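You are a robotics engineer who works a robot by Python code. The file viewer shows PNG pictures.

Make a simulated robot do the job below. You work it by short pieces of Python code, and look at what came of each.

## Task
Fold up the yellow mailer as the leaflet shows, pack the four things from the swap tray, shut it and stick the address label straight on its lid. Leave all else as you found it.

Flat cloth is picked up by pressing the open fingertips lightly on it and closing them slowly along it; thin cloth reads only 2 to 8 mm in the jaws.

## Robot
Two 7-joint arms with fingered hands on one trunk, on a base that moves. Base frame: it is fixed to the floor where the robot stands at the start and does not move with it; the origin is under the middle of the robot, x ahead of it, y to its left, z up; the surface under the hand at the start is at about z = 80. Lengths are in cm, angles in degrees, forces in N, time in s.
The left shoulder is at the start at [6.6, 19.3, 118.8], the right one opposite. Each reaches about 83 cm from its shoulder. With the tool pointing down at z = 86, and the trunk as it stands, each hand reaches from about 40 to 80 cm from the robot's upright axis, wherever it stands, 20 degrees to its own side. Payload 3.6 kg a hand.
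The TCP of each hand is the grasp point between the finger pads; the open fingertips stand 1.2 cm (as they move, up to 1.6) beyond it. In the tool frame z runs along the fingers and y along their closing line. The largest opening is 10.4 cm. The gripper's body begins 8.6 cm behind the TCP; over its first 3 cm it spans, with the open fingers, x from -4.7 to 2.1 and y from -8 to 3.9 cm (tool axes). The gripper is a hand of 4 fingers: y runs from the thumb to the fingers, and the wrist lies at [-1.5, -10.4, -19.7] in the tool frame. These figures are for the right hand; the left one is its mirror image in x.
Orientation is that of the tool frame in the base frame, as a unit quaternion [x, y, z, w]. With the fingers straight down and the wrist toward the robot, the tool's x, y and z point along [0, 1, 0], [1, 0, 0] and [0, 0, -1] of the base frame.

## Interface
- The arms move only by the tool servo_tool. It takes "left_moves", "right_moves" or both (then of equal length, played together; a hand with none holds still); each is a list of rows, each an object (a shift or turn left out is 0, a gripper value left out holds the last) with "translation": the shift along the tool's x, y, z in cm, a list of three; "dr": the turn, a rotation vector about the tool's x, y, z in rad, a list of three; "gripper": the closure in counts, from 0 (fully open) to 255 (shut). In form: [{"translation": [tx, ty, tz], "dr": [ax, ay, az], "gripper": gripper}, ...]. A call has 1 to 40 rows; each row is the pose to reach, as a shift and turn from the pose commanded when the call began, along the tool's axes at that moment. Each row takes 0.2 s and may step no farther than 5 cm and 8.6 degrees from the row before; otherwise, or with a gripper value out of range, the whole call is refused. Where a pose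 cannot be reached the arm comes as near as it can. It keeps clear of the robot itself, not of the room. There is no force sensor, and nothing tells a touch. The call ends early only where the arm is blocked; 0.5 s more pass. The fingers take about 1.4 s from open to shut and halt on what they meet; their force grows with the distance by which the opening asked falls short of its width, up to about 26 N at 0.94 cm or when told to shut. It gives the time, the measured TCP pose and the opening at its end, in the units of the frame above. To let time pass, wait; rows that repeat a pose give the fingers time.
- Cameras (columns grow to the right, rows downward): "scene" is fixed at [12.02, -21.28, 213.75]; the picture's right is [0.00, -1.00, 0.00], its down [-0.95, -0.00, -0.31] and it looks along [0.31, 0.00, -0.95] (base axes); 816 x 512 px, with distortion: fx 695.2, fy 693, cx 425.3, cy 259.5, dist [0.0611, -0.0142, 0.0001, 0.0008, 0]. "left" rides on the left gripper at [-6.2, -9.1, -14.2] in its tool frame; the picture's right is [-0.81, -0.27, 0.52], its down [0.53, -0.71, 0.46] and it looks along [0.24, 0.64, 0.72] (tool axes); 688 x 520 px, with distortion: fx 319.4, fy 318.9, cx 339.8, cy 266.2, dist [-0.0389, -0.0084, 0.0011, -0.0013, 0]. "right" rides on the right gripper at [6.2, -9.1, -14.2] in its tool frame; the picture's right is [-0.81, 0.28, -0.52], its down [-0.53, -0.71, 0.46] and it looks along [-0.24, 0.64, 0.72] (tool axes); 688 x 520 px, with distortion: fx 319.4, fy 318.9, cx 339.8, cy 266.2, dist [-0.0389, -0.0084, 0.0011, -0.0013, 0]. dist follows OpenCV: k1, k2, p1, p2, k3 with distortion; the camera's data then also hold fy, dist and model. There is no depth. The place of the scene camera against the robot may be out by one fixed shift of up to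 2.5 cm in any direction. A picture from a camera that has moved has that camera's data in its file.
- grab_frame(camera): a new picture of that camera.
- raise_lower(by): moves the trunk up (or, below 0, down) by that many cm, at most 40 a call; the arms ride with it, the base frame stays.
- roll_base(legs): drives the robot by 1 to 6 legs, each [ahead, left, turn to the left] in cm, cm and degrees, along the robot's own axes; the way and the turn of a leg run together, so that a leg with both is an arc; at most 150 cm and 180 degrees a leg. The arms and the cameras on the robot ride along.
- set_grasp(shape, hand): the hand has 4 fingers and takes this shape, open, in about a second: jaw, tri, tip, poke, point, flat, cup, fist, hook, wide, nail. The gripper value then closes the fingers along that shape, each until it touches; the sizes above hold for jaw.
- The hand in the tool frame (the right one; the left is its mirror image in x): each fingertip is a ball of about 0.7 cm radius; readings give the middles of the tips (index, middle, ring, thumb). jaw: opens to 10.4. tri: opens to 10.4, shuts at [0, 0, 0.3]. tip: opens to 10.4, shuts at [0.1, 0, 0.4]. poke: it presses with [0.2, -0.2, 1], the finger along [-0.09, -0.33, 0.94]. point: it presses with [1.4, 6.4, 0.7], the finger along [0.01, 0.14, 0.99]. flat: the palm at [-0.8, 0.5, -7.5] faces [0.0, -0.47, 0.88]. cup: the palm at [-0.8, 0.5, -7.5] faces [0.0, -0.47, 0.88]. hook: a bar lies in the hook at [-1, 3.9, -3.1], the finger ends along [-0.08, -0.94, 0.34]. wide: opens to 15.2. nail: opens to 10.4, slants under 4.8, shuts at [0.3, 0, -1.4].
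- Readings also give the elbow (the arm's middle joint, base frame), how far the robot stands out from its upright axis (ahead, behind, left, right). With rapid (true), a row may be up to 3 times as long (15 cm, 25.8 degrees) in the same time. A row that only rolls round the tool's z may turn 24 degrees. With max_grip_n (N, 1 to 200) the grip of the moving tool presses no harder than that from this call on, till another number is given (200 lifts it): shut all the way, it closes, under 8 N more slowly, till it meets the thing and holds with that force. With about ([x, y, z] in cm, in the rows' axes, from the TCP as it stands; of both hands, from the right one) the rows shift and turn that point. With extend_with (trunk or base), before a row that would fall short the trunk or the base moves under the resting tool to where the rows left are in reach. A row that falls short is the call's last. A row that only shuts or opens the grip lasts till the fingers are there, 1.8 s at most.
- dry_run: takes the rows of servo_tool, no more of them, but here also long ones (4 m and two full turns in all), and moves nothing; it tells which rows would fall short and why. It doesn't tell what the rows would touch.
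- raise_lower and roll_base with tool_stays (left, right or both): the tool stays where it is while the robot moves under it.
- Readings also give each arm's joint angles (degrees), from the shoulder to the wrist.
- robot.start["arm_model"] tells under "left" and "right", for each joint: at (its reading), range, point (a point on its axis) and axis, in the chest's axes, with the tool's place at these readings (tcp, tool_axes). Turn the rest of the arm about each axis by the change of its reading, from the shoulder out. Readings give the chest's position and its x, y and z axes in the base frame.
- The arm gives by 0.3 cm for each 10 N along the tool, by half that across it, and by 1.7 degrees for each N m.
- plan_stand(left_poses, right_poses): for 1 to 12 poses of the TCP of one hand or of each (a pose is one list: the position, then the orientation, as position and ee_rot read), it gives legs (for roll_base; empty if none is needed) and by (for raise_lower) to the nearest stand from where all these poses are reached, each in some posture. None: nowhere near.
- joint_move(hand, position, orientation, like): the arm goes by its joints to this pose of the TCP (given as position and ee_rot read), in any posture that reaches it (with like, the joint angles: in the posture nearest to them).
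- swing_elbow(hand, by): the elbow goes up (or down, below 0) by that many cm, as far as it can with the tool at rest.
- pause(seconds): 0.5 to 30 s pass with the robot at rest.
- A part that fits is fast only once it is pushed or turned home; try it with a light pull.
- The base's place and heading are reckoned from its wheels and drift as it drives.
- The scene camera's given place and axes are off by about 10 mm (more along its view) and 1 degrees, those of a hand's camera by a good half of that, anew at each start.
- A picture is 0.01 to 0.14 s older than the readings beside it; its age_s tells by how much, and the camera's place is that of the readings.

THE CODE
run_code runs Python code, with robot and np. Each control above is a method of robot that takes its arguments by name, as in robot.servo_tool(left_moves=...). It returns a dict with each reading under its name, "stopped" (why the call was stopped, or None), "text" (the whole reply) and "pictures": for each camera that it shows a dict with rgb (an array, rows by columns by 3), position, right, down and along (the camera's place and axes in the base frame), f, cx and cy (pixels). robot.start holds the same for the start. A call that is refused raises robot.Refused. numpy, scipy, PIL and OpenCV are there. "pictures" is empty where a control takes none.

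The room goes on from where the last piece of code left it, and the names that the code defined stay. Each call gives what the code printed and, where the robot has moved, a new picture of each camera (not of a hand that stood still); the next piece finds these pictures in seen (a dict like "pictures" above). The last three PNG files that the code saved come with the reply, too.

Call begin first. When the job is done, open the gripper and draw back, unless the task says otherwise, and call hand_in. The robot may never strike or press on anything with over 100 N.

Request:
begin()

```text
The code runs in /workdir/runs/start0.
time: 0.0
left_position: [48.35, -3.89, 103.04]
left_ee_rot: [0.707, 0.707, 0.0, 0.001]
left_gripper_width: 10.39
left_shape: jaw
left_fingertips: [[-0.61, 5.71, 0.3], [1.12, 5.98, 0.39], [2.86, 6.02, -0.02], [-0.07, -5.85, 0.13]]
left_joint angles: [125.0, 18.8, -91.5, 112.5, 61.0, -90.6, 93.9]
left_elbow: [36.73, 26.57, 123.3]
right_position: [39.91, -41.19, 102.83]
right_ee_rot: [0.707, 0.707, 0.0, 0.0]
right_gripper_width: 10.36
right_shape: jaw
right_fingertips: [[0.59, 5.8, 0.33], [-1.18, 5.87, 0.37], [-2.78, 5.92, 0.04], [-0.04, -5.86, 0.24]]
right_joint angles: [23.7, 145.9, -36.1, 125.1, 20.6, 4.8, 111.5]
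right_elbow: [10.1, -38.35, 143.46]
trunk travel left (down, up): [-42.0, 11.6]
robot x, y, heading: [0.34, -0.18, -0.1]
stands out: [55.9, 26.0, 31.8, 49.9]
chest position: [4.75, -0.06, 119.63]
chest axes: [[0.8953, 0.0, -0.4455], [0.0, 1.0, 0.0], [0.4455, 0.0, 0.8953]]
at 0 s; pictures: scene, right, left
```

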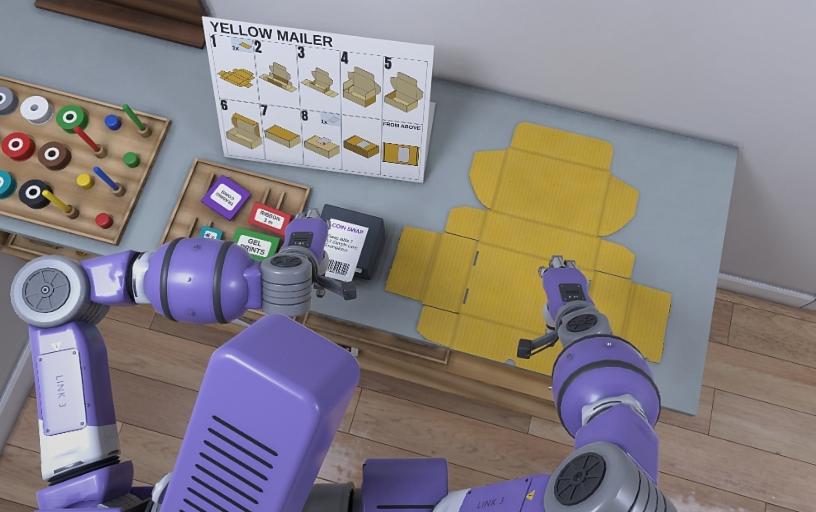

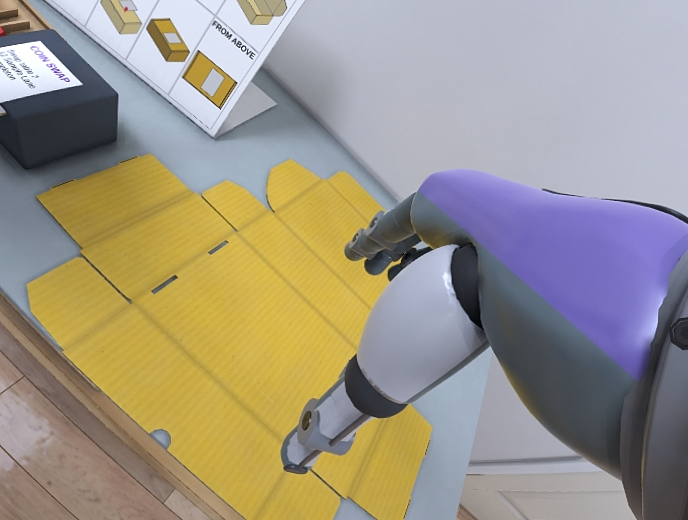

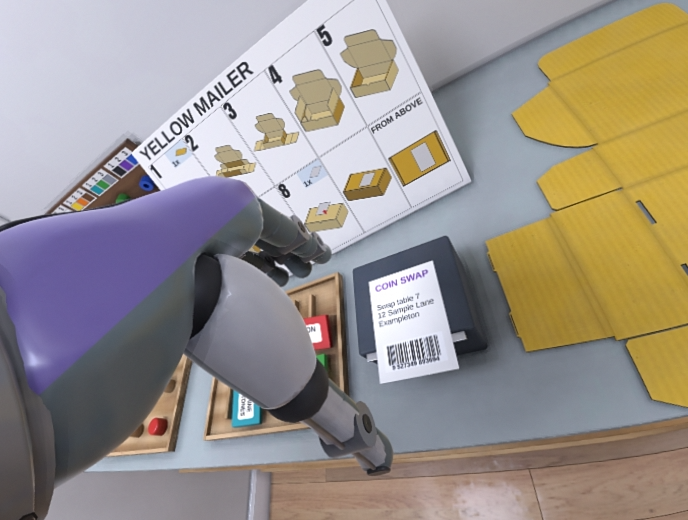

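```python
import cv2, numpy as np, json
from PIL import Image
print(robot.start.keys())
print(robot.start['arm_model'])
P=robot.start['pictures']
for k,v in P.items():
    print(k,{a:(b if a!='rgb' else b.shape) for a,b in v.items()})
def crop(pic,x0,y0,x1,y1,s,name):
    im=pic['rgb'] if isinstance(pic,dict) else pic
    c=cv2.resize(np.ascontiguousarray(im[y0:y1,x0:x1]),None,fx=s,fy=s,interpolation=cv2.INTER_CUBIC)
    Image.fromarray(c).save(name)
crop(P['scene'],190,5,450,195,5,'a.png')
crop(P['scene'],370,100,700,400,4,'b.png')
crop(P['left'],130,0,490,280,4,'c.png')
```

```text
dict_keys(['stopped', 'text', 'time', 'left_position', 'left_ee_rot', 'left_gripper_width', 'left_shape', 'left_fingertips', 'left_joint angles', 'left_elbow', 'right_position', 'right_ee_rot', 'right_gripper_width', 'right_shape', 'right_fingertips', 'right_joint angles', 'right_elbow', 'trunk travel left (down, up)', 'robot x, y, heading', 'stands out', 'chest position', 'chest axes', 'pictures', 'arm_model'])
{'left': {'at': [124.97, 18.76, -91.47, 112.5, 61.02, -90.59, 93.95], 'range': [[-66.0, 170.0], [-23.0, 147.0], [-147.0, 147.0], [2.0, 144.0], [-164.0, 164.0], [-115.0, 115.0], [-172.0, 172.0]], 'point': [[2.0, 12.46, 0.0], [2.0, 19.26, 0.0], [9.26, 22.27, 5.08], [27.02, 26.54, 17.41], [29.05, 17.15, 18.53], [28.27, -2.38, 17.42], [33.19, -2.38, 14.96]], 'axis': [[0.0, -1.0, 0.0], [-0.5732, 0.0, 0.8194], [-0.7759, -0.3216, -0.5427], [0.5663, 0.0243, -0.8239], [0.0399, 0.9976, 0.0568], [-0.4459, 0.0686, -0.8925], [-0.8946, -0.0001, 0.4469]], 'slides': [False, False, False, False, False, False, False], 'tcp': [46.41, -3.88, 4.41], 'tool_axes': [[-0.0002, 1.0, -0.0001], [0.8953, 0.0002, 0.4455], [0.4455, 0.0, -0.8953]]}, 'right': {'at': [23.66, 145.88, -36.11, 125.05, 20.56, 4.77, 111.51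], 'range': [[-66.0, 170.0], [-23.0, 147.0], [-147.0, 147.0], [2.0, 144.0], [-164.0, 164.0], [-115.0, 115.0], [-172.0, 172.0]], 'point': [[2.0, -12.46, 0.0], [2.0, -19.26, 0.0], [-1.11, -24.51, 7.1], [-5.82, -38.18, 23.72], [3.19, -41.05, 21.72], [20.92, -42.57, 13.53], [25.84, -42.57, 11.07]], 'axis': [[0.0, -1.0, 0.0], [-0.9159, 0.0, -0.4013], [-0.3322, -0.5609, 0.7583], [0.358, 0.6688, 0.6515], [0.9052, -0.0774, -0.418], [0.4157, 0.3665, 0.8324], [0.8946, 0.0001, -0.4468]], 'slides': [False, False, False, False, False, False, False], 'tcp': [39.05, -41.07, 0.53], 'tool_axes': [[0.0, 1.0, 0.0001], [0.8952, 0.0, 0.4456], [0.4456, 0.0001, -0.8952]]}}
scene {'position': array([ 12.02, -21.28, 213.75]), 'right': array([ 0.0042, -1.    ,  0.    ]), 'down': array([-0.9505, -0.004 , -0.3106]), 'along': array([ 0.3106,  0.0013, -0.9505]), 'f': 695.2, 'cx': 425.3, 'cy': 259.5, 'fy': 693.0, 'dist': array([ 0.0611, -0.0142,  0.0001,  0.0008,  0.    ]), 'model': 'radial', 'age_s': 0.091, 'rgb': (512, 816, 3)}
right {'position': array([ 30.99, -34.92, 117.07]), 'right': array([ 0.2742, -0.8108,  0.517 ]), 'down': array([-0.7134, -0.5321, -0.456 ]), 'along': array([ 0.6448, -0.2438, -0.7243]), 'f': 319.4, 'cx': 339.8, 'cy': 266.2, 'fy': 318.9, 'dist': array([-0.0389, -0.0084,  0.0011, -0.0013,  0.    ]), 'model': 'radial', 'age_s': 0.093, 'rgb': (520, 688, 3)}
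left {'position': array([ 39.4 , -10.1 , 117.21]), 'right': array([-0.2746, -0.8111, -0.5165]), 'down': array([-0.7136,  0.5319, -0.4559]), 'along': array([ 0.6445,  0.2433, -0.7249]), 'f': 319.4, 'cx': 339.8, 'cy': 266.2, 'fy': 318.9, 'dist': array([-0.0389, -0.0084,  0.0011, -0.0013,  0.    ]), 'model': 'radial', 'age_s': 0.078, 'rgb': (520, 688, 3)}
at 0 s; pictures: a.png, b.png, c.png
```

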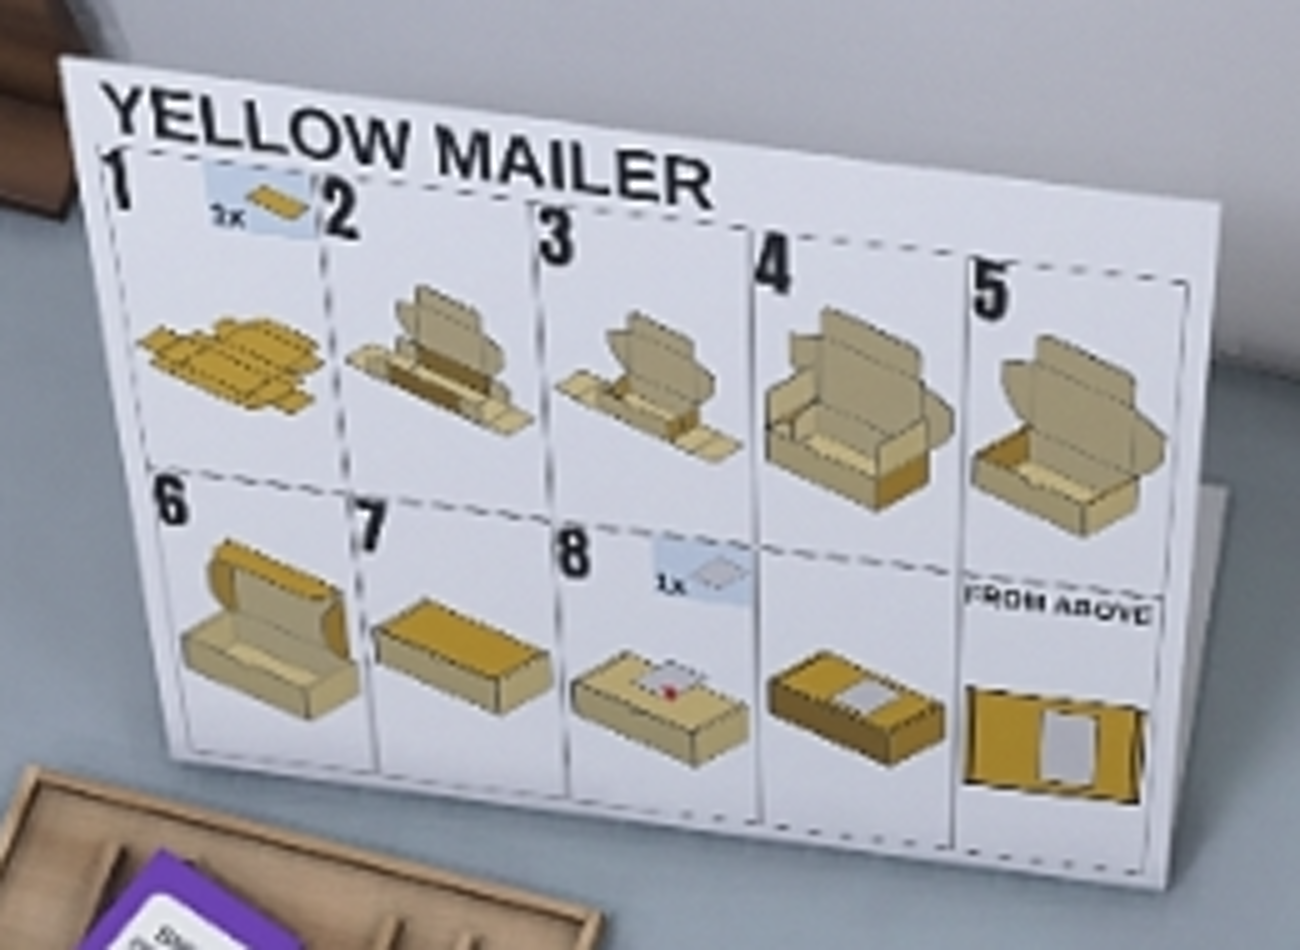

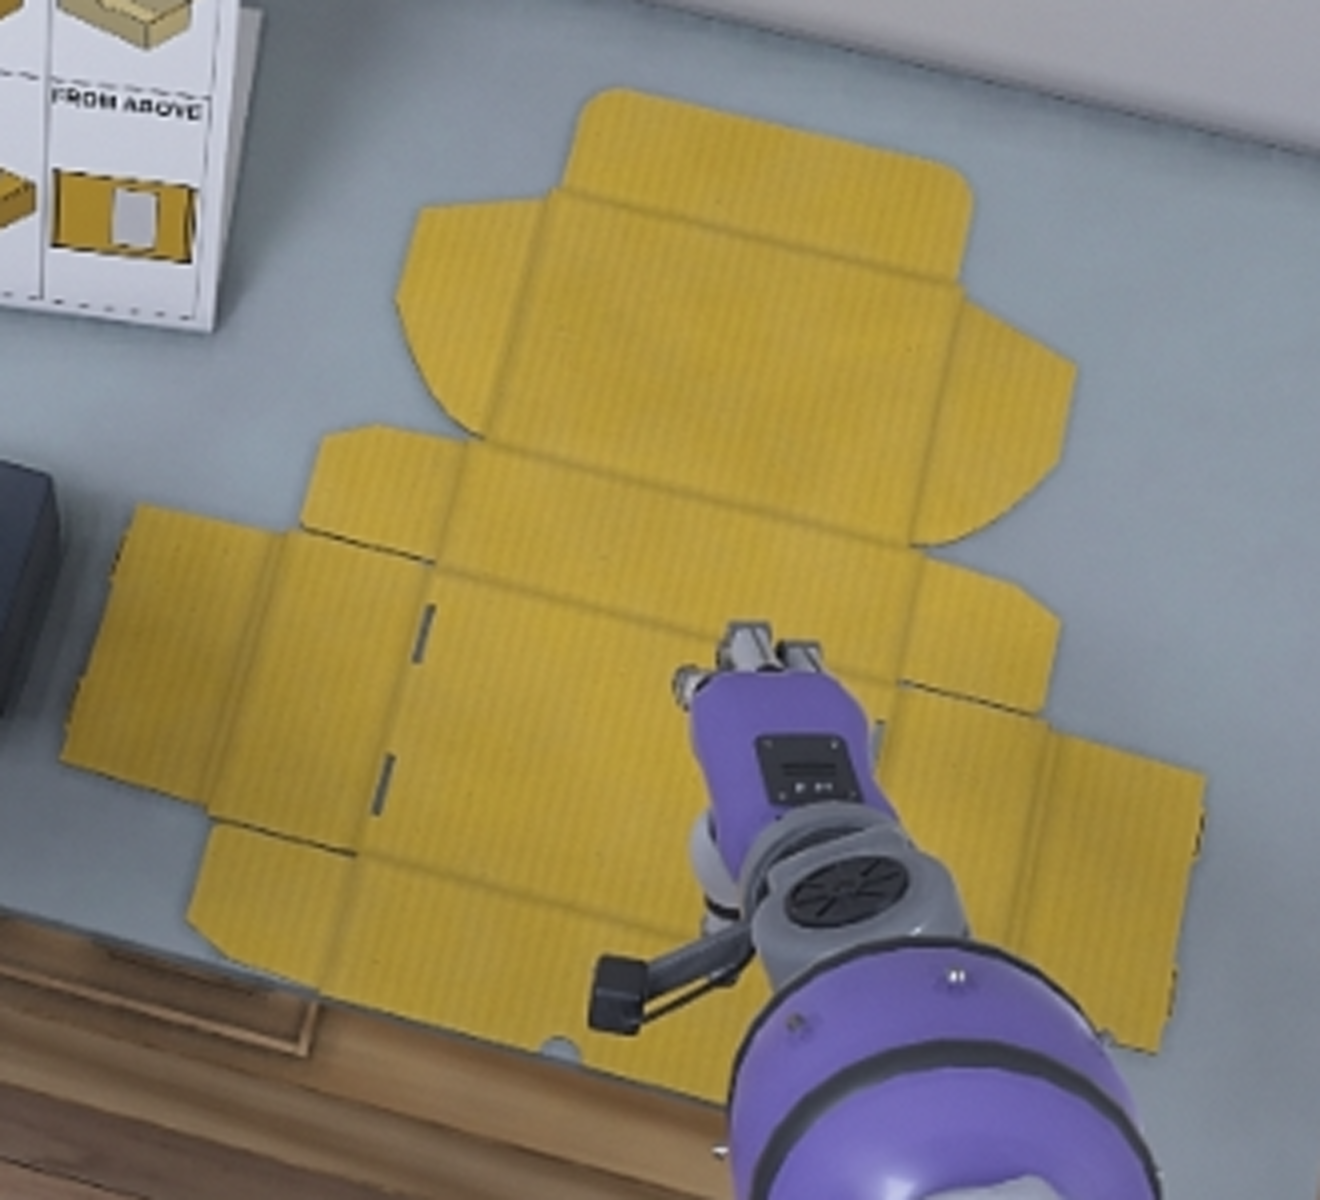

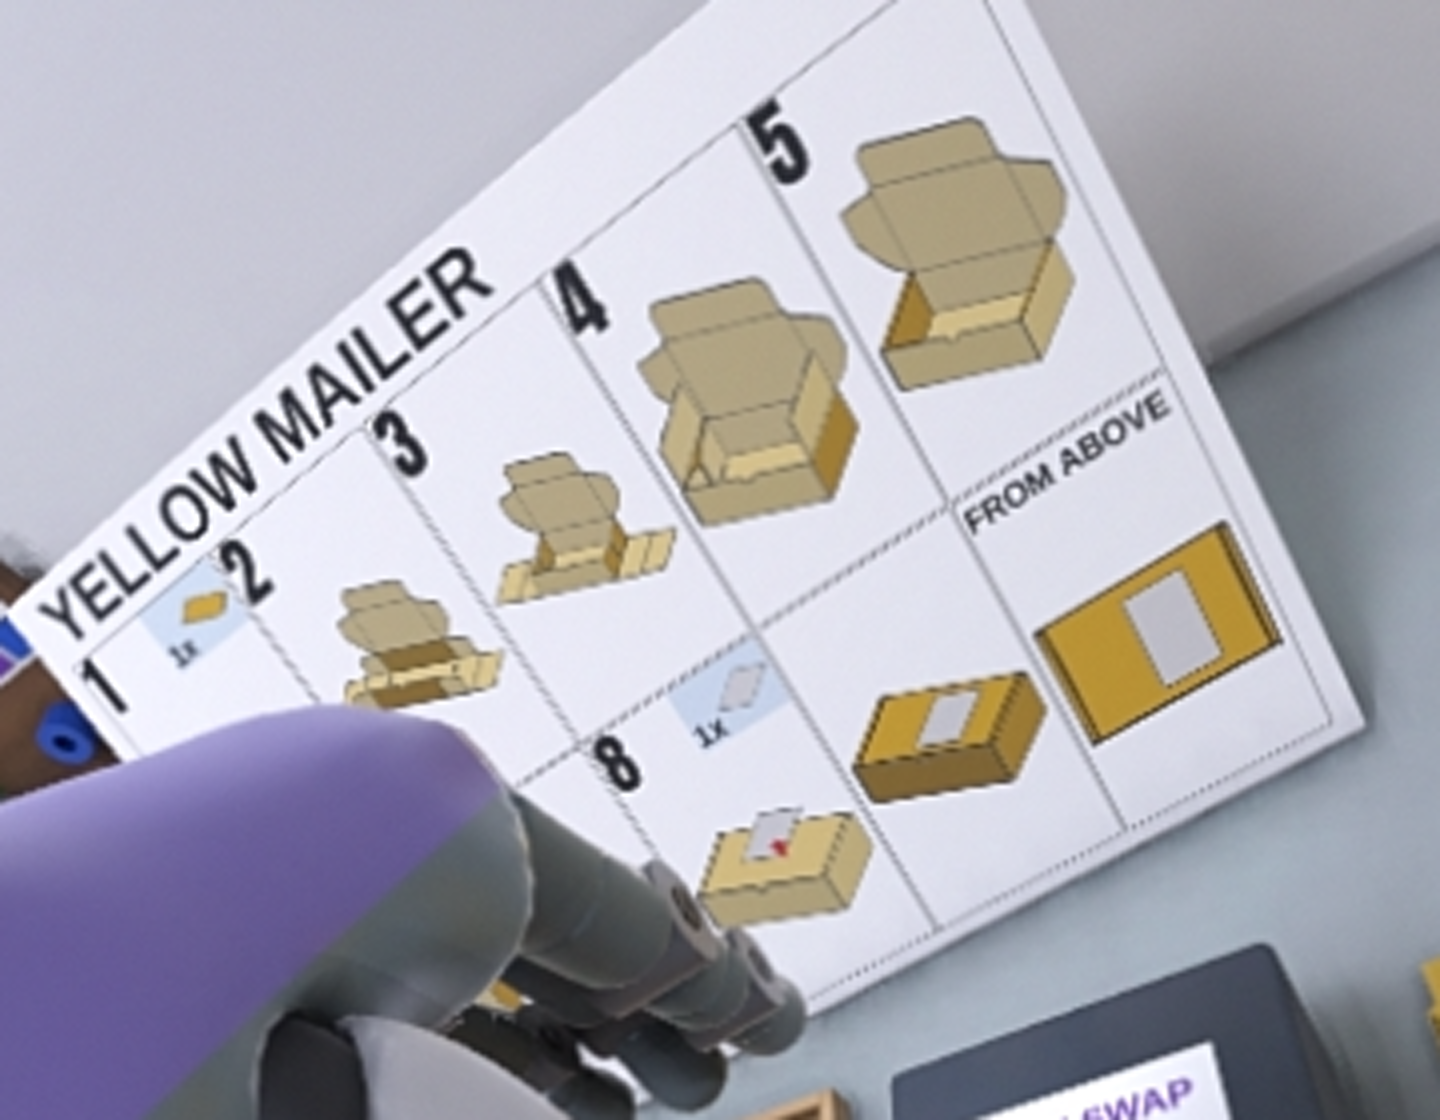

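```python
from scipy.spatial.transform import Rotation as Rot
np.set_printoptions(precision=2,suppress=True,linewidth=160)
def Kof(p): return np.array([[p['f'],0,p['cx']],[0,p.get('fy',p['f']),p['cy']],[0,0,1.]])
def Rof(p): return np.array([p['right'],p['down'],p['along']],float).T
def ray(p,uv):
    n=cv2.undistortPointsIter(np.array(uv,float).reshape(-1,1,2),Kof(p),np.array(p['dist'],float),None,None,(3,50,1e-9)).reshape(-1,2)
    d=np.c_[n,np.ones(len(n))]@Rof(p).T
    return d/np.linalg.norm(d,axis=1)[:,None]
def onz(p,uv,z):
    d=ray(p,uv);o=np.array(p['position'],float)
    return o+d*((z-o[2])/d[:,2])[:,None]
def proj(p,X):
    X=np.array(X,float).reshape(-1,3)
    c=(X-p['position'])@Rof(p)
    return cv2.projectPoints(c,np.zeros(3),np.zeros(3),Kof(p),np.array(p['dist'],float))[0].reshape(-1,2)
def tri(obs):
    A=np.zeros((3,3));b=np.zeros(3);L=[]
    for p,uv in obs:
        d=ray(p,uv)[0];M=np.eye(3)-np.outer(d,d);A+=M;b+=M@p['position'];L.append((M,p['position']))
    x=np.linalg.solve(A,b)
    return x,[round(float(np.linalg.norm(M@(x-o))),2) for M,o in L]
S0,R0,L0=P['scene'],P['right'],P['left']
for s,r,l in [((404.5,226.5),(153,154),(487,241)),((386,290),(38,196),(526,351)),((475,150.5),(291,158),(513,115)),((459,313.5),(131,302),None)]:
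    o=[(S0,s),(R0,r)]+([(L0,l)] if l else [])
    print(tri(o), tri(o[1:]) if l else '')
def ortho(p,z,x0,x1,y0,y1,s=20,T=None):
    xs=np.arange(x1,x0,-1/s);ys=np.arange(y1,y0,-1/s)
    X,Y=np.meshgrid(xs,ys,indexing='ij')
    pts=np.c_[X.ravel(),Y.ravel(),np.full(X.size,z)]
    if T is not None: pts=T(pts)
    c=(pts-p['position'])@Rof(p)
    x=c[:,0]/c[:,2];y=c[:,1]/c[:,2];r2=x*x+y*y
    k1,k2,p1,p2,k3=p['dist']
    f=1+k1*r2+k2*r2*r2
    u=(x*f+2*p1*x*y+p2*(r2+2*x*x))*p['f']+p['cx'];v=(y*f+p1*(r2+2*y*y)+2*p2*x*y)*p['fy']+p['cy']
    u[(c[:,2]<=0)|(r2>2.5)]=-10
    return cv2.remap(p['rgb'],u.reshape(X.shape).astype('f4'),v.reshape(X.shape).astype('f4'),cv2.INTER_CUBIC)
Image.fromarray(ortho(S0,80,15,105,-90,65,8)).save('a.png')
```

```text
(array([ 62.28, -16.89,  80.5 ]), [0.38, 0.23, 0.3]) (array([ 61.73, -17.  ,  80.95]), [0.05, 0.05])
(array([ 48.57, -13.16,  80.91]), [0.47, 0.34, 0.13]) (array([ 48.36, -13.06,  80.86]), [0.1, 0.1])
(array([ 79.54, -31.71,  80.05]), [0.65, 0.38, 0.74]) (array([ 77.69, -31.46,  81.23]), [0.07, 0.07])
(array([ 43.73, -27.55,  81.17]), [0.52, 0.52])
at 0 s; pictures: a.png
```

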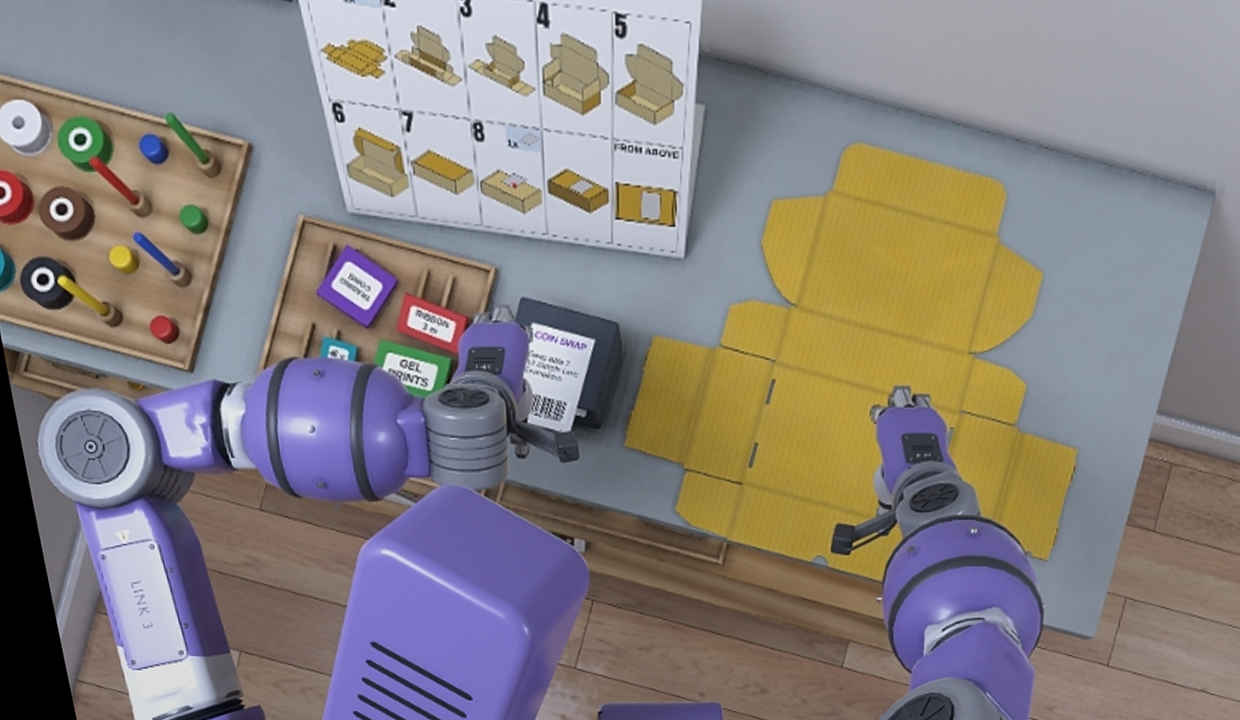

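```python
from scipy.spatial.transform import Slerp
ST=dict(robot.start); CMD={}; LOG=[]
def meas(h): return np.array(ST[h+'_position'],float),Rot.from_quat(ST[h+'_ee_rot']).as_matrix()
def sync(h=None):
    for k in ([h] if h else ['left','right']): CMD[k]=meas(k)
sync()
def upd(r,resync=False):
    for k,v in r.items():
        if k!='pictures': ST[k]=v
    if r.get('stopped'): print('STOPPED:',r['stopped'])
    if resync: sync()
    return r
def interp(p0,R0,p1,R1,ds=2.5,da=7.0,n=None):
    a=np.degrees(np.linalg.norm(Rot.from_matrix(R0.T@R1).as_rotvec()))
    if n is None: n=max(1,int(np.ceil(max(np.linalg.norm(p1-p0)/ds,a/da)-1e-6)))
    rv=Rot.from_matrix(R0.T@R1).as_rotvec()
    return [(p0+(p1-p0)*t,R0@Rot.from_rotvec(rv*t).as_matrix()) for t in np.arange(1,n+1)/n]
def mkrows(h,poses,grips=None):
    p0,R0=CMD[h];rows=[]
    for i,(p,R) in enumerate(poses):
        r={'translation':[float(x) for x in R0.T@(p-p0)],'dr':[float(x) for x in Rot.from_matrix(R0.T@R).as_rotvec()]}
        if grips is not None and grips[i] is not None: r['gripper']=int(round(grips[i]))
        rows.append(r)
    return rows
def play(paths,grips=None,**kw):
    # paths: {hand:[(p,R),...]} base frame
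    grips=grips or {}
    n=max(len(v) for v in paths.values())
    paths={h:v+[v[-1]]*(n-len(v)) for h,v in paths.items()}
    grips={h:(list(g)+[g[-1]]*(n-len(g)) if isinstance(g,(list,tuple,np.ndarray)) else [g]*n) for h,g in grips.items()}
    for i in range(0,n,40):
        a={h+'_moves':mkrows(h,v[i:i+40],grips[h][i:i+40] if h in grips else None) for h,v in paths.items()}
        r=upd(robot.servo_tool(**a,**kw))
        if r.get('stopped'):
            print(r['text'][:600])
            for h in paths: sync(h)
            return False
        for h,v in paths.items(): CMD[h]=v[min(i+40,n)-1]
    return True
def rep():
    for h in ['left','right']:
        p,R=meas(h);c,Rc=CMD[h]
        print(h,'p',p,'err',p-c,'ang',round(np.degrees(Rot.from_matrix(Rc.T@R).magnitude()),1),'w',ST[h+'_gripper_width'],'q',ST[h+'_joint angles'],'elb',ST[h+'_elbow'])
Rdown=np.array([[0,1,0],[1,0,0],[0,0,-1.]]).T
def Rz(a): return Rot.from_euler('z',a,degrees=True).as_matrix()
def Rx(a): return Rot.from_euler('x',a,degrees=True).as_matrix()
def Ry(a): return Rot.from_euler('y',a,degrees=True).as_matrix()
def gob(h,p,R=None,g=None,ds=3,da=7,**kw):
    p0,R0=CMD[h]
    return play({h:interp(p0,R0,np.array(p,float),R0 if R is None else R,ds,da)},{h:g} if g is not None else None,**kw)
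def snap(c):
    r=robot.grab_frame(camera=c); return r['pictures'][c]
Rt=Ry(-25)@Rz(20)@Rdown
print(robot.dry_run(left_moves=mkrows('left',[(np.array([56,22,108.]),Rt)]))['text'])
gob('left',[56,22,108],Rt); rep()
```

```text
every row is in reach
left fingertips at the last pose, as now bent (base frame): [[61.2, 23.4, 110.1], [60.8, 25.0, 109.8], [60.2, 26.7, 109.9], [51.0, 20.0, 105.4]]
left p [ 56.19  22.04 108.05] err [0.19 0.04 0.05] ang 0.1 w 10.39 q [125.2, 60.9, -94.7, 127.1, 34.6, -81.0, 94.8] elb [24.17, 45.47, 121.61]
right p [ 39.92 -41.19 102.83] err [0.01 0.   0.  ] ang 0.0 w 10.36 q [23.6, 145.9, -36.1, 125.0, 21.7, 4.8, 110.4] elb [10.27, -38.36, 143.61]
at 2 s; pictures: scene, left
```

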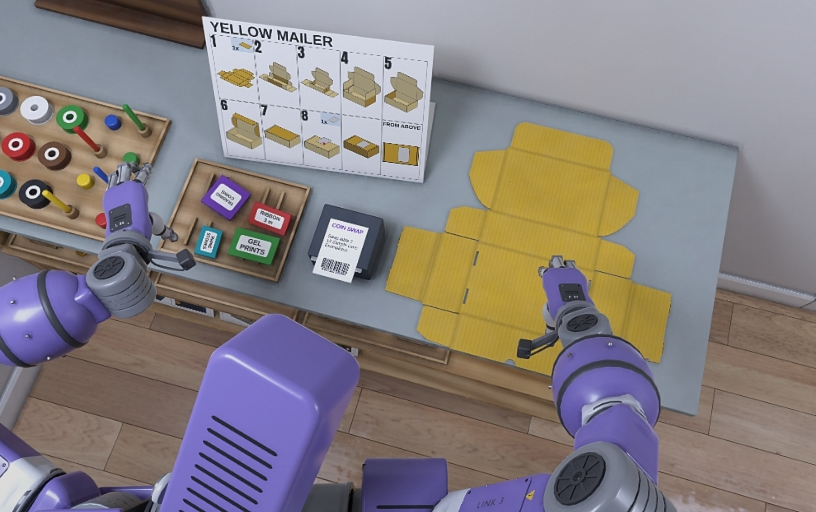

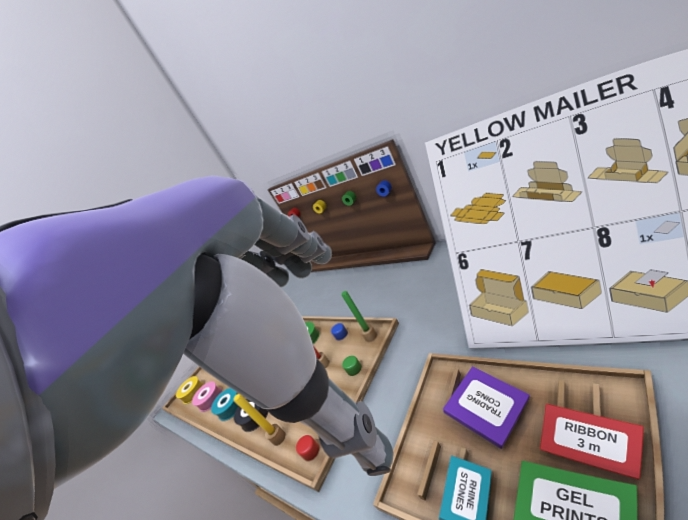

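```python
L1=seen['left'];S1=seen['scene']
gob('left',[66,13,102],Ry(-30)@Rz(18)@Rdown); rep()
L2=snap('left')
crop(L2,330,60,688,380,4,'a.png')
gob('left',[65,-2,100],Ry(-30)@Rz(18)@Rdown); rep()
L3=snap('left')
crop(L3,330,60,688,380,4,'b.png')
```

```text
left p [ 66.08  13.06 101.98] err [ 0.08  0.06 -0.02] ang 0.4 w 10.39 q [117.1, 37.6, -99.3, 103.8, 20.8, -75.8, 103.3] elb [32.97, 35.97, 118.14]
right p [ 39.94 -41.21 102.8 ] err [ 0.03 -0.02 -0.03] ang 0.0 w 10.36 q [23.9, 146.3, -36.2, 125.1, 21.8, 5.1, 110.5] elb [10.01, -38.22, 143.18]
left p [ 65.05  -1.88 100.15] err [0.05 0.12 0.15] ang 0.2 w 10.39 q [113.2, 13.0, -98.2, 90.8, 20.4, -86.6, 108.0] elb [37.22, 23.31, 116.87]
right p [ 39.91 -41.16 102.84] err [0.   0.03 0.01] ang 0.0 w 10.36 q [23.5, 145.9, -36.1, 125.1, 21.7, 4.7, 110.4] elb [10.08, -38.08, 143.58]
at 6 s; pictures: scene, left, a.png, b.png
```

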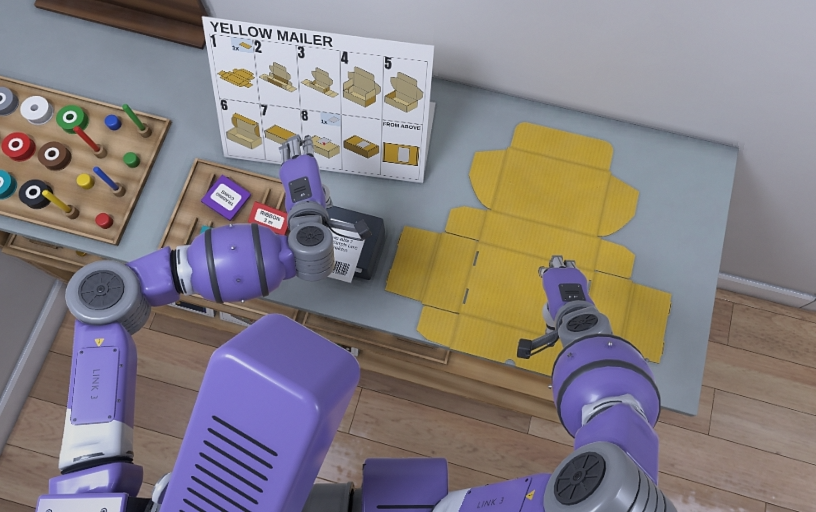

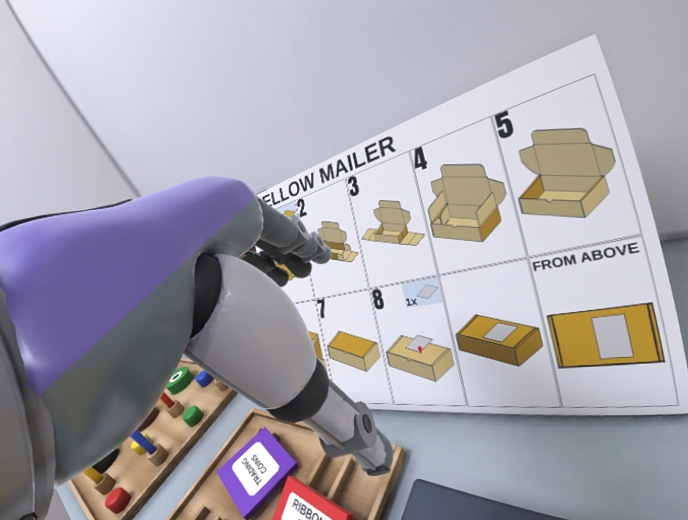

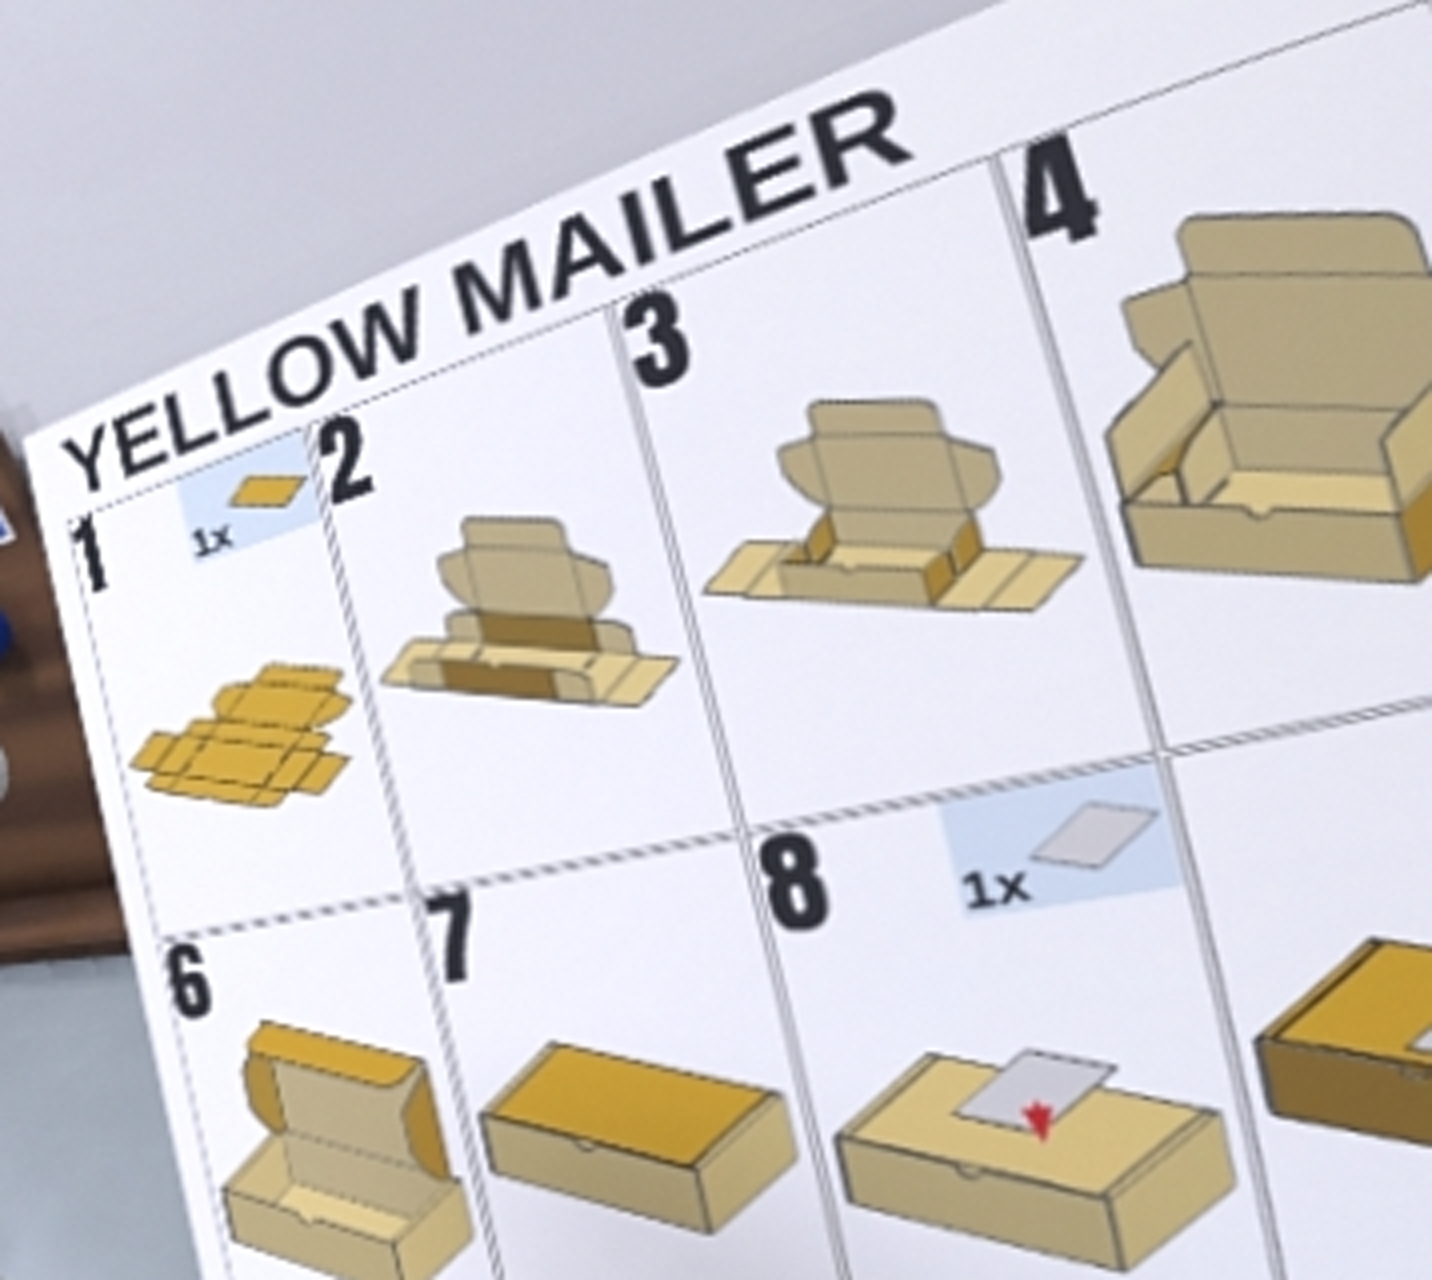

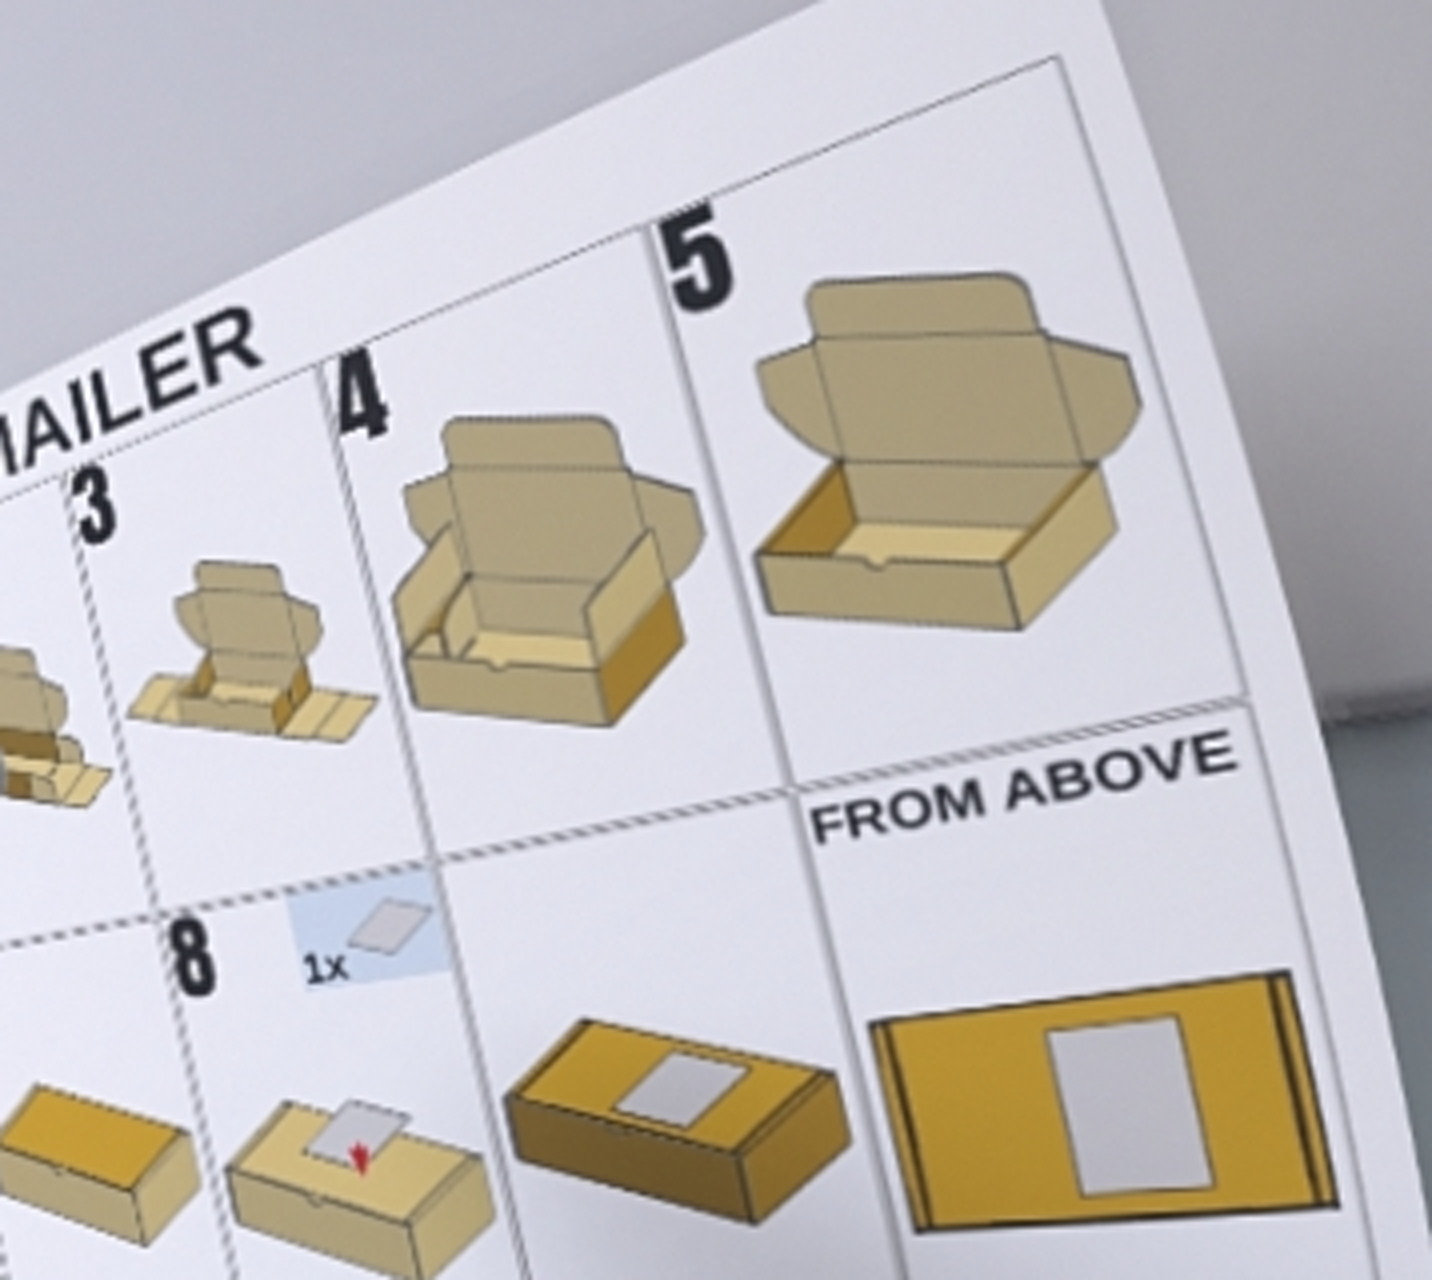

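```python
H=cv2.getPerspectiveTransform(np.float32([(868,1022),(1290,970),(1340,1208),(918,1233)]),np.float32([(-1,1),(1,1),(1,-1),(-1,-1)]))
print(cv2.perspectiveTransform(np.float32([[(1047,1031),(1178,1014),(1214,1187),(1083,1197)]]),H))
gob('left',[50,20,105],Rdown)
gob('right',[48,-22,105],Rdown)
r=upd(robot.roll_base(legs=[[0,0,-15],[0,-27.2,0]]),True);print(r['text'])
```

```text
[[[-0.13  0.73]
  [ 0.49  0.75]
  [ 0.48 -0.75]
  [-0.13 -0.76]]]
time: 13.7
left_position: [45.93, -20.86, 104.84]
left_ee_rot: [0.794, 0.608, 0.0, -0.002]
left_gripper_width: 10.39
left_shape: jaw
left_fingertips: [[-0.61, 5.71, 0.3], [1.12, 5.98, 0.39], [2.86, 6.02, -0.02], [-0.07, -5.85, 0.13]]
left_joint angles: [128.2, 62.3, -92.2, 123.7, 66.2, -76.5, 64.3]
left_elbow: [27.09, 10.7, 121.94]
right_position: [23.27, -74.54, 103.09]
right_ee_rot: [0.791, 0.612, 0.006, -0.003]
right_gripper_width: 10.37
right_shape: jaw
right_fingertips: [[0.59, 5.8, 0.33], [-1.18, 5.87, 0.37], [-2.78, 5.92, 0.04], [-0.04, -5.86, 0.24]]
right_joint angles: [21.3, 146.9, -29.2, 127.1, -24.7, 2.1, 161.7]
right_elbow: [-5.78, -66.75, 143.94]
trunk travel left (down, up): [-42.1, 11.5]
robot x, y, heading: [-7.15, -27.43, -14.9]
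stands out: [57.6, 26.0, 51.8, 46.9]
chest position: [-2.77, -28.72, 119.73]
chest axes: [[0.8656, -0.2294, -0.4451], [0.2566, 0.9665, 0.0007], [0.43, -0.1148, 0.8955]]
at 14 s; pictures: scene, right, left
```

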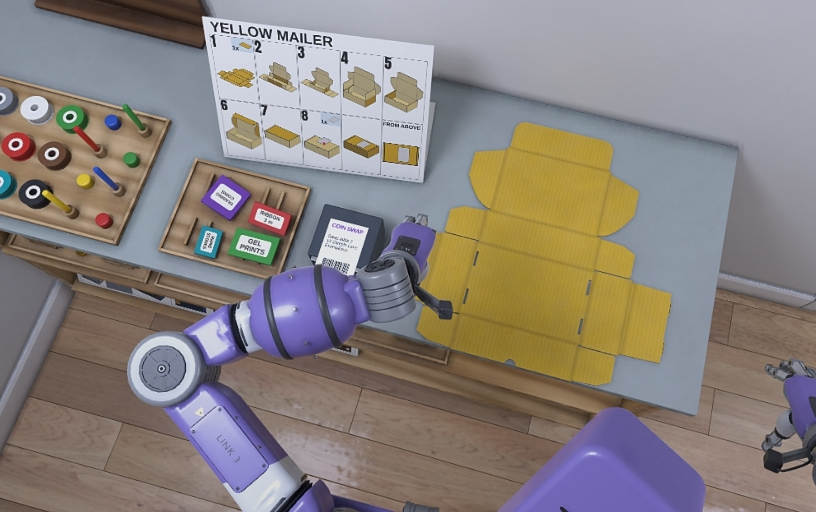

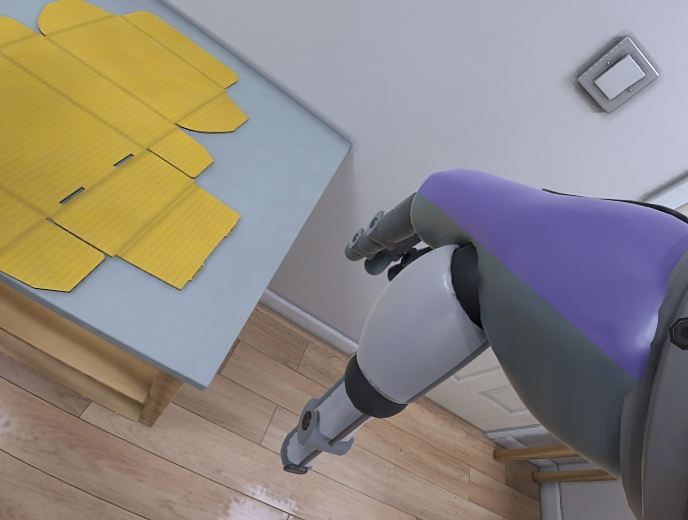

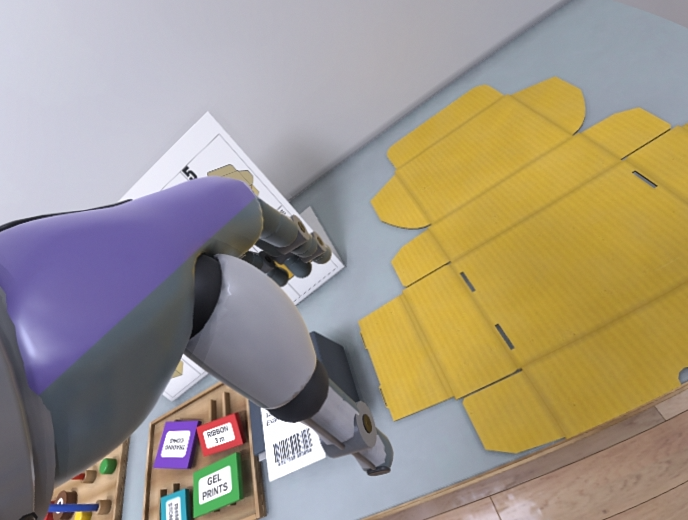

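```python
S2,R2,L4=seen['scene'],seen['right'],seen['left']
# work frame: X ahead (table normal), Y left, origin base-panel centre on table
WR=Rz(-15.0); WO=np.array([48.8,-41.5,80.7])
def w2b(p): return np.array(p,float)@WR.T+WO
def b2w(p): return (np.array(p,float)-WO)@WR
def quat(R): return [float(x) for x in Rot.from_matrix(R).as_quat()]
print(b2w(meas('left')[0]),b2w(meas('right')[0]))
def play(paths,grips=None,**kw):
    grips=grips or {}
    n=max(len(v) for v in paths.values())
    paths={h:v+[v[-1]]*(n-len(v)) for h,v in paths.items()}
    grips={h:(list(g)+[g[-1]]*(n-len(g)) if isinstance(g,(list,tuple,np.ndarray)) else [g]*n) for h,g in grips.items()}
    for i in range(0,n,40):
        a={h+'_moves':mkrows(h,v[i:i+40],grips[h][i:i+40] if h in grips else None) for h,v in paths.items()}
        r=upd(robot.servo_tool(**a,**kw))
        extra=[l for l in r['text'].split('\n') if not l.startswith(('time','left_','right_','trunk','robot x','stands','chest'))]
        if extra: print('TEXT:',extra)
        if r.get('stopped') or any('short' in l for l in extra):
            for h in paths: sync(h)
            return False
        for h,v in paths.items(): CMD[h]=v[min(i+40,n)-1]
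    return True
def rep():
    for h in ['left','right']:
        p,R=meas(h);c,Rc=CMD[h]
        print(h,'pW',b2w(p),'err',(p-c)@WR,'ang',round(np.degrees(Rot.from_matrix(Rc.T@R).magnitude()),1),'w',ST[h+'_gripper_width'],'q',np.round(ST[h+'_joint angles']),'elbW',np.round(b2w(ST[h+'_elbow'])))
def jm(h,pw,Rw,like=None):
    kw={'like':[float(x) for x in like]} if like is not None else {}
    r=upd(robot.joint_move(hand=h,position=[float(x) for x in w2b(pw)],orientation=quat(WR@Rw),**kw));sync(h);return r
r=jm('right',[-8,-20,24],Rdown,like=[128,62,-92,124,66,-76,64]);print(r['text']);rep()
```

```text
[-8.11 19.19 24.14] [-16.11 -38.52  22.39]
time: 17.6
left_position: [46.04, -20.69, 104.89]
left_ee_rot: [0.794, 0.608, 0.0, 0.0]
left_gripper_width: 10.39
left_shape: jaw
left_fingertips: [[-0.61, 5.71, 0.3], [1.12, 5.98, 0.39], [2.86, 6.02, -0.02], [-0.07, -5.85, 0.13]]
left_joint angles: [126.5, 62.3, -90.4, 123.7, 65.9, -77.1, 64.0]
left_elbow: [26.93, 10.68, 121.71]
right_position: [35.9, -58.63, 104.71]
right_ee_rot: [0.793, 0.61, 0.0, 0.001]
right_gripper_width: 10.37
right_shape: jaw
right_fingertips: [[0.59, 5.8, 0.33], [-1.18, 5.87, 0.37], [-2.78, 5.92, 0.04], [-0.04, -5.86, 0.24]]
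right_joint angles: [123.9, 60.8, -87.8, 124.2, 64.5, -79.0, 65.6]
right_elbow: [4.5, -77.37, 121.43]
trunk travel left (down, up): [-42.1, 11.5]
robot x, y, heading: [-7.14, -27.4, -14.9]
stands out: [57.6, 26.0, 51.9, 51.4]
chest position: [-2.74, -28.71, 119.75]
chest axes: [[0.866, -0.2298, -0.4441], [0.2565, 0.9665, 0.0001], [0.4293, -0.114, 0.896]]
left pW [-8.05 19.39 24.19] err [0.06 0.19 0.05] ang 0.2 w 10.39 q [126.  62. -90. 124.  66. -77.  64.] elbW [-35.  45.  41.]
right pW [ -8.03 -19.89  24.01] err [0. 0. 0.] ang 0.0 w 10.37 q [124.  61. -88. 124.  64. -79.  66.] elbW [-34. -46.  41.]
at 18 s; pictures: scene, right
```

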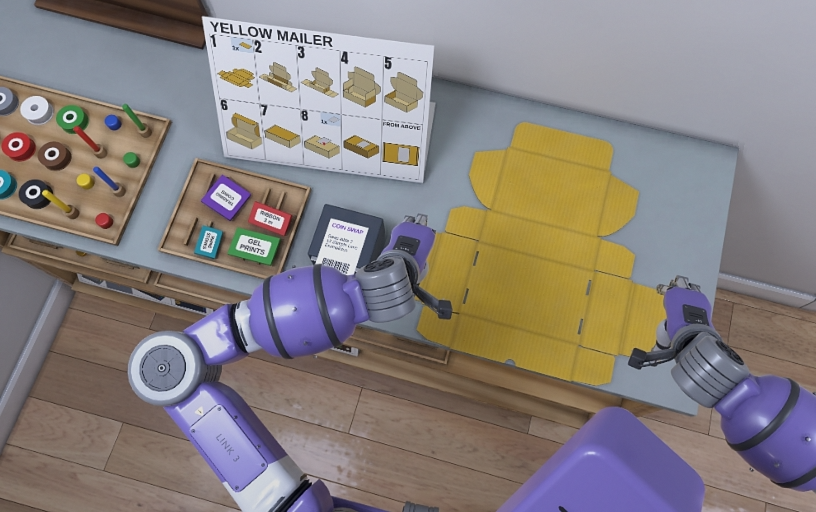

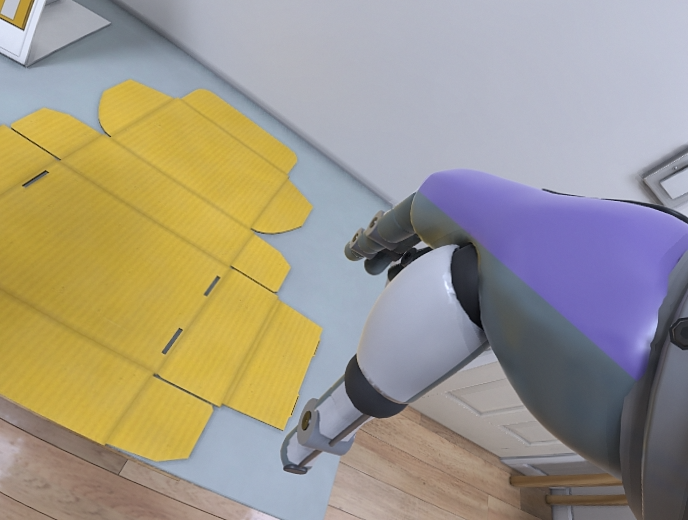

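```python
R3=seen['right'];L5=snap('left');S3=seen['scene']
def grid(im,x1,y1,s,step=5):
    im=im.copy();Hh,Ww=im.shape[:2]
    for x in range(-100,100,step):
        r=int(round((x1-x)*s))
        if 0<=r<Hh: cv2.line(im,(0,r),(12,r),(255,0,0),1);cv2.putText(im,str(x),(14,r+4),0,0.45,(255,0,0),1)
        for y in range(-100,100,step):
            c=int(round((y1-y)*s))
            if 0<=r<Hh and 0<=c<Ww: cv2.drawMarker(im,(c,r),(255,0,0),0,5,1)
    for y in range(-100,100,step):
        c=int(round((y1-y)*s))
        if 0<=c<Ww: cv2.putText(im,str(y),(c-8,14),0,0.45,(255,0,0),1)
    return im
def orthoW(p,z=0.2,x0=-20,x1=42,y0=-35,y1=35,s=20,g=True):
    im=ortho(p,z,x0,x1,y0,y1,s,T=w2b)
    return grid(im,x1,y1,s) if g else im
for n,p in zip('abc',[S2,R3,L5]): Image.fromarray(orthoW(p)).save(n+'.png')
```

```text
at 18 s; pictures: a.png, b.png, c.png
```

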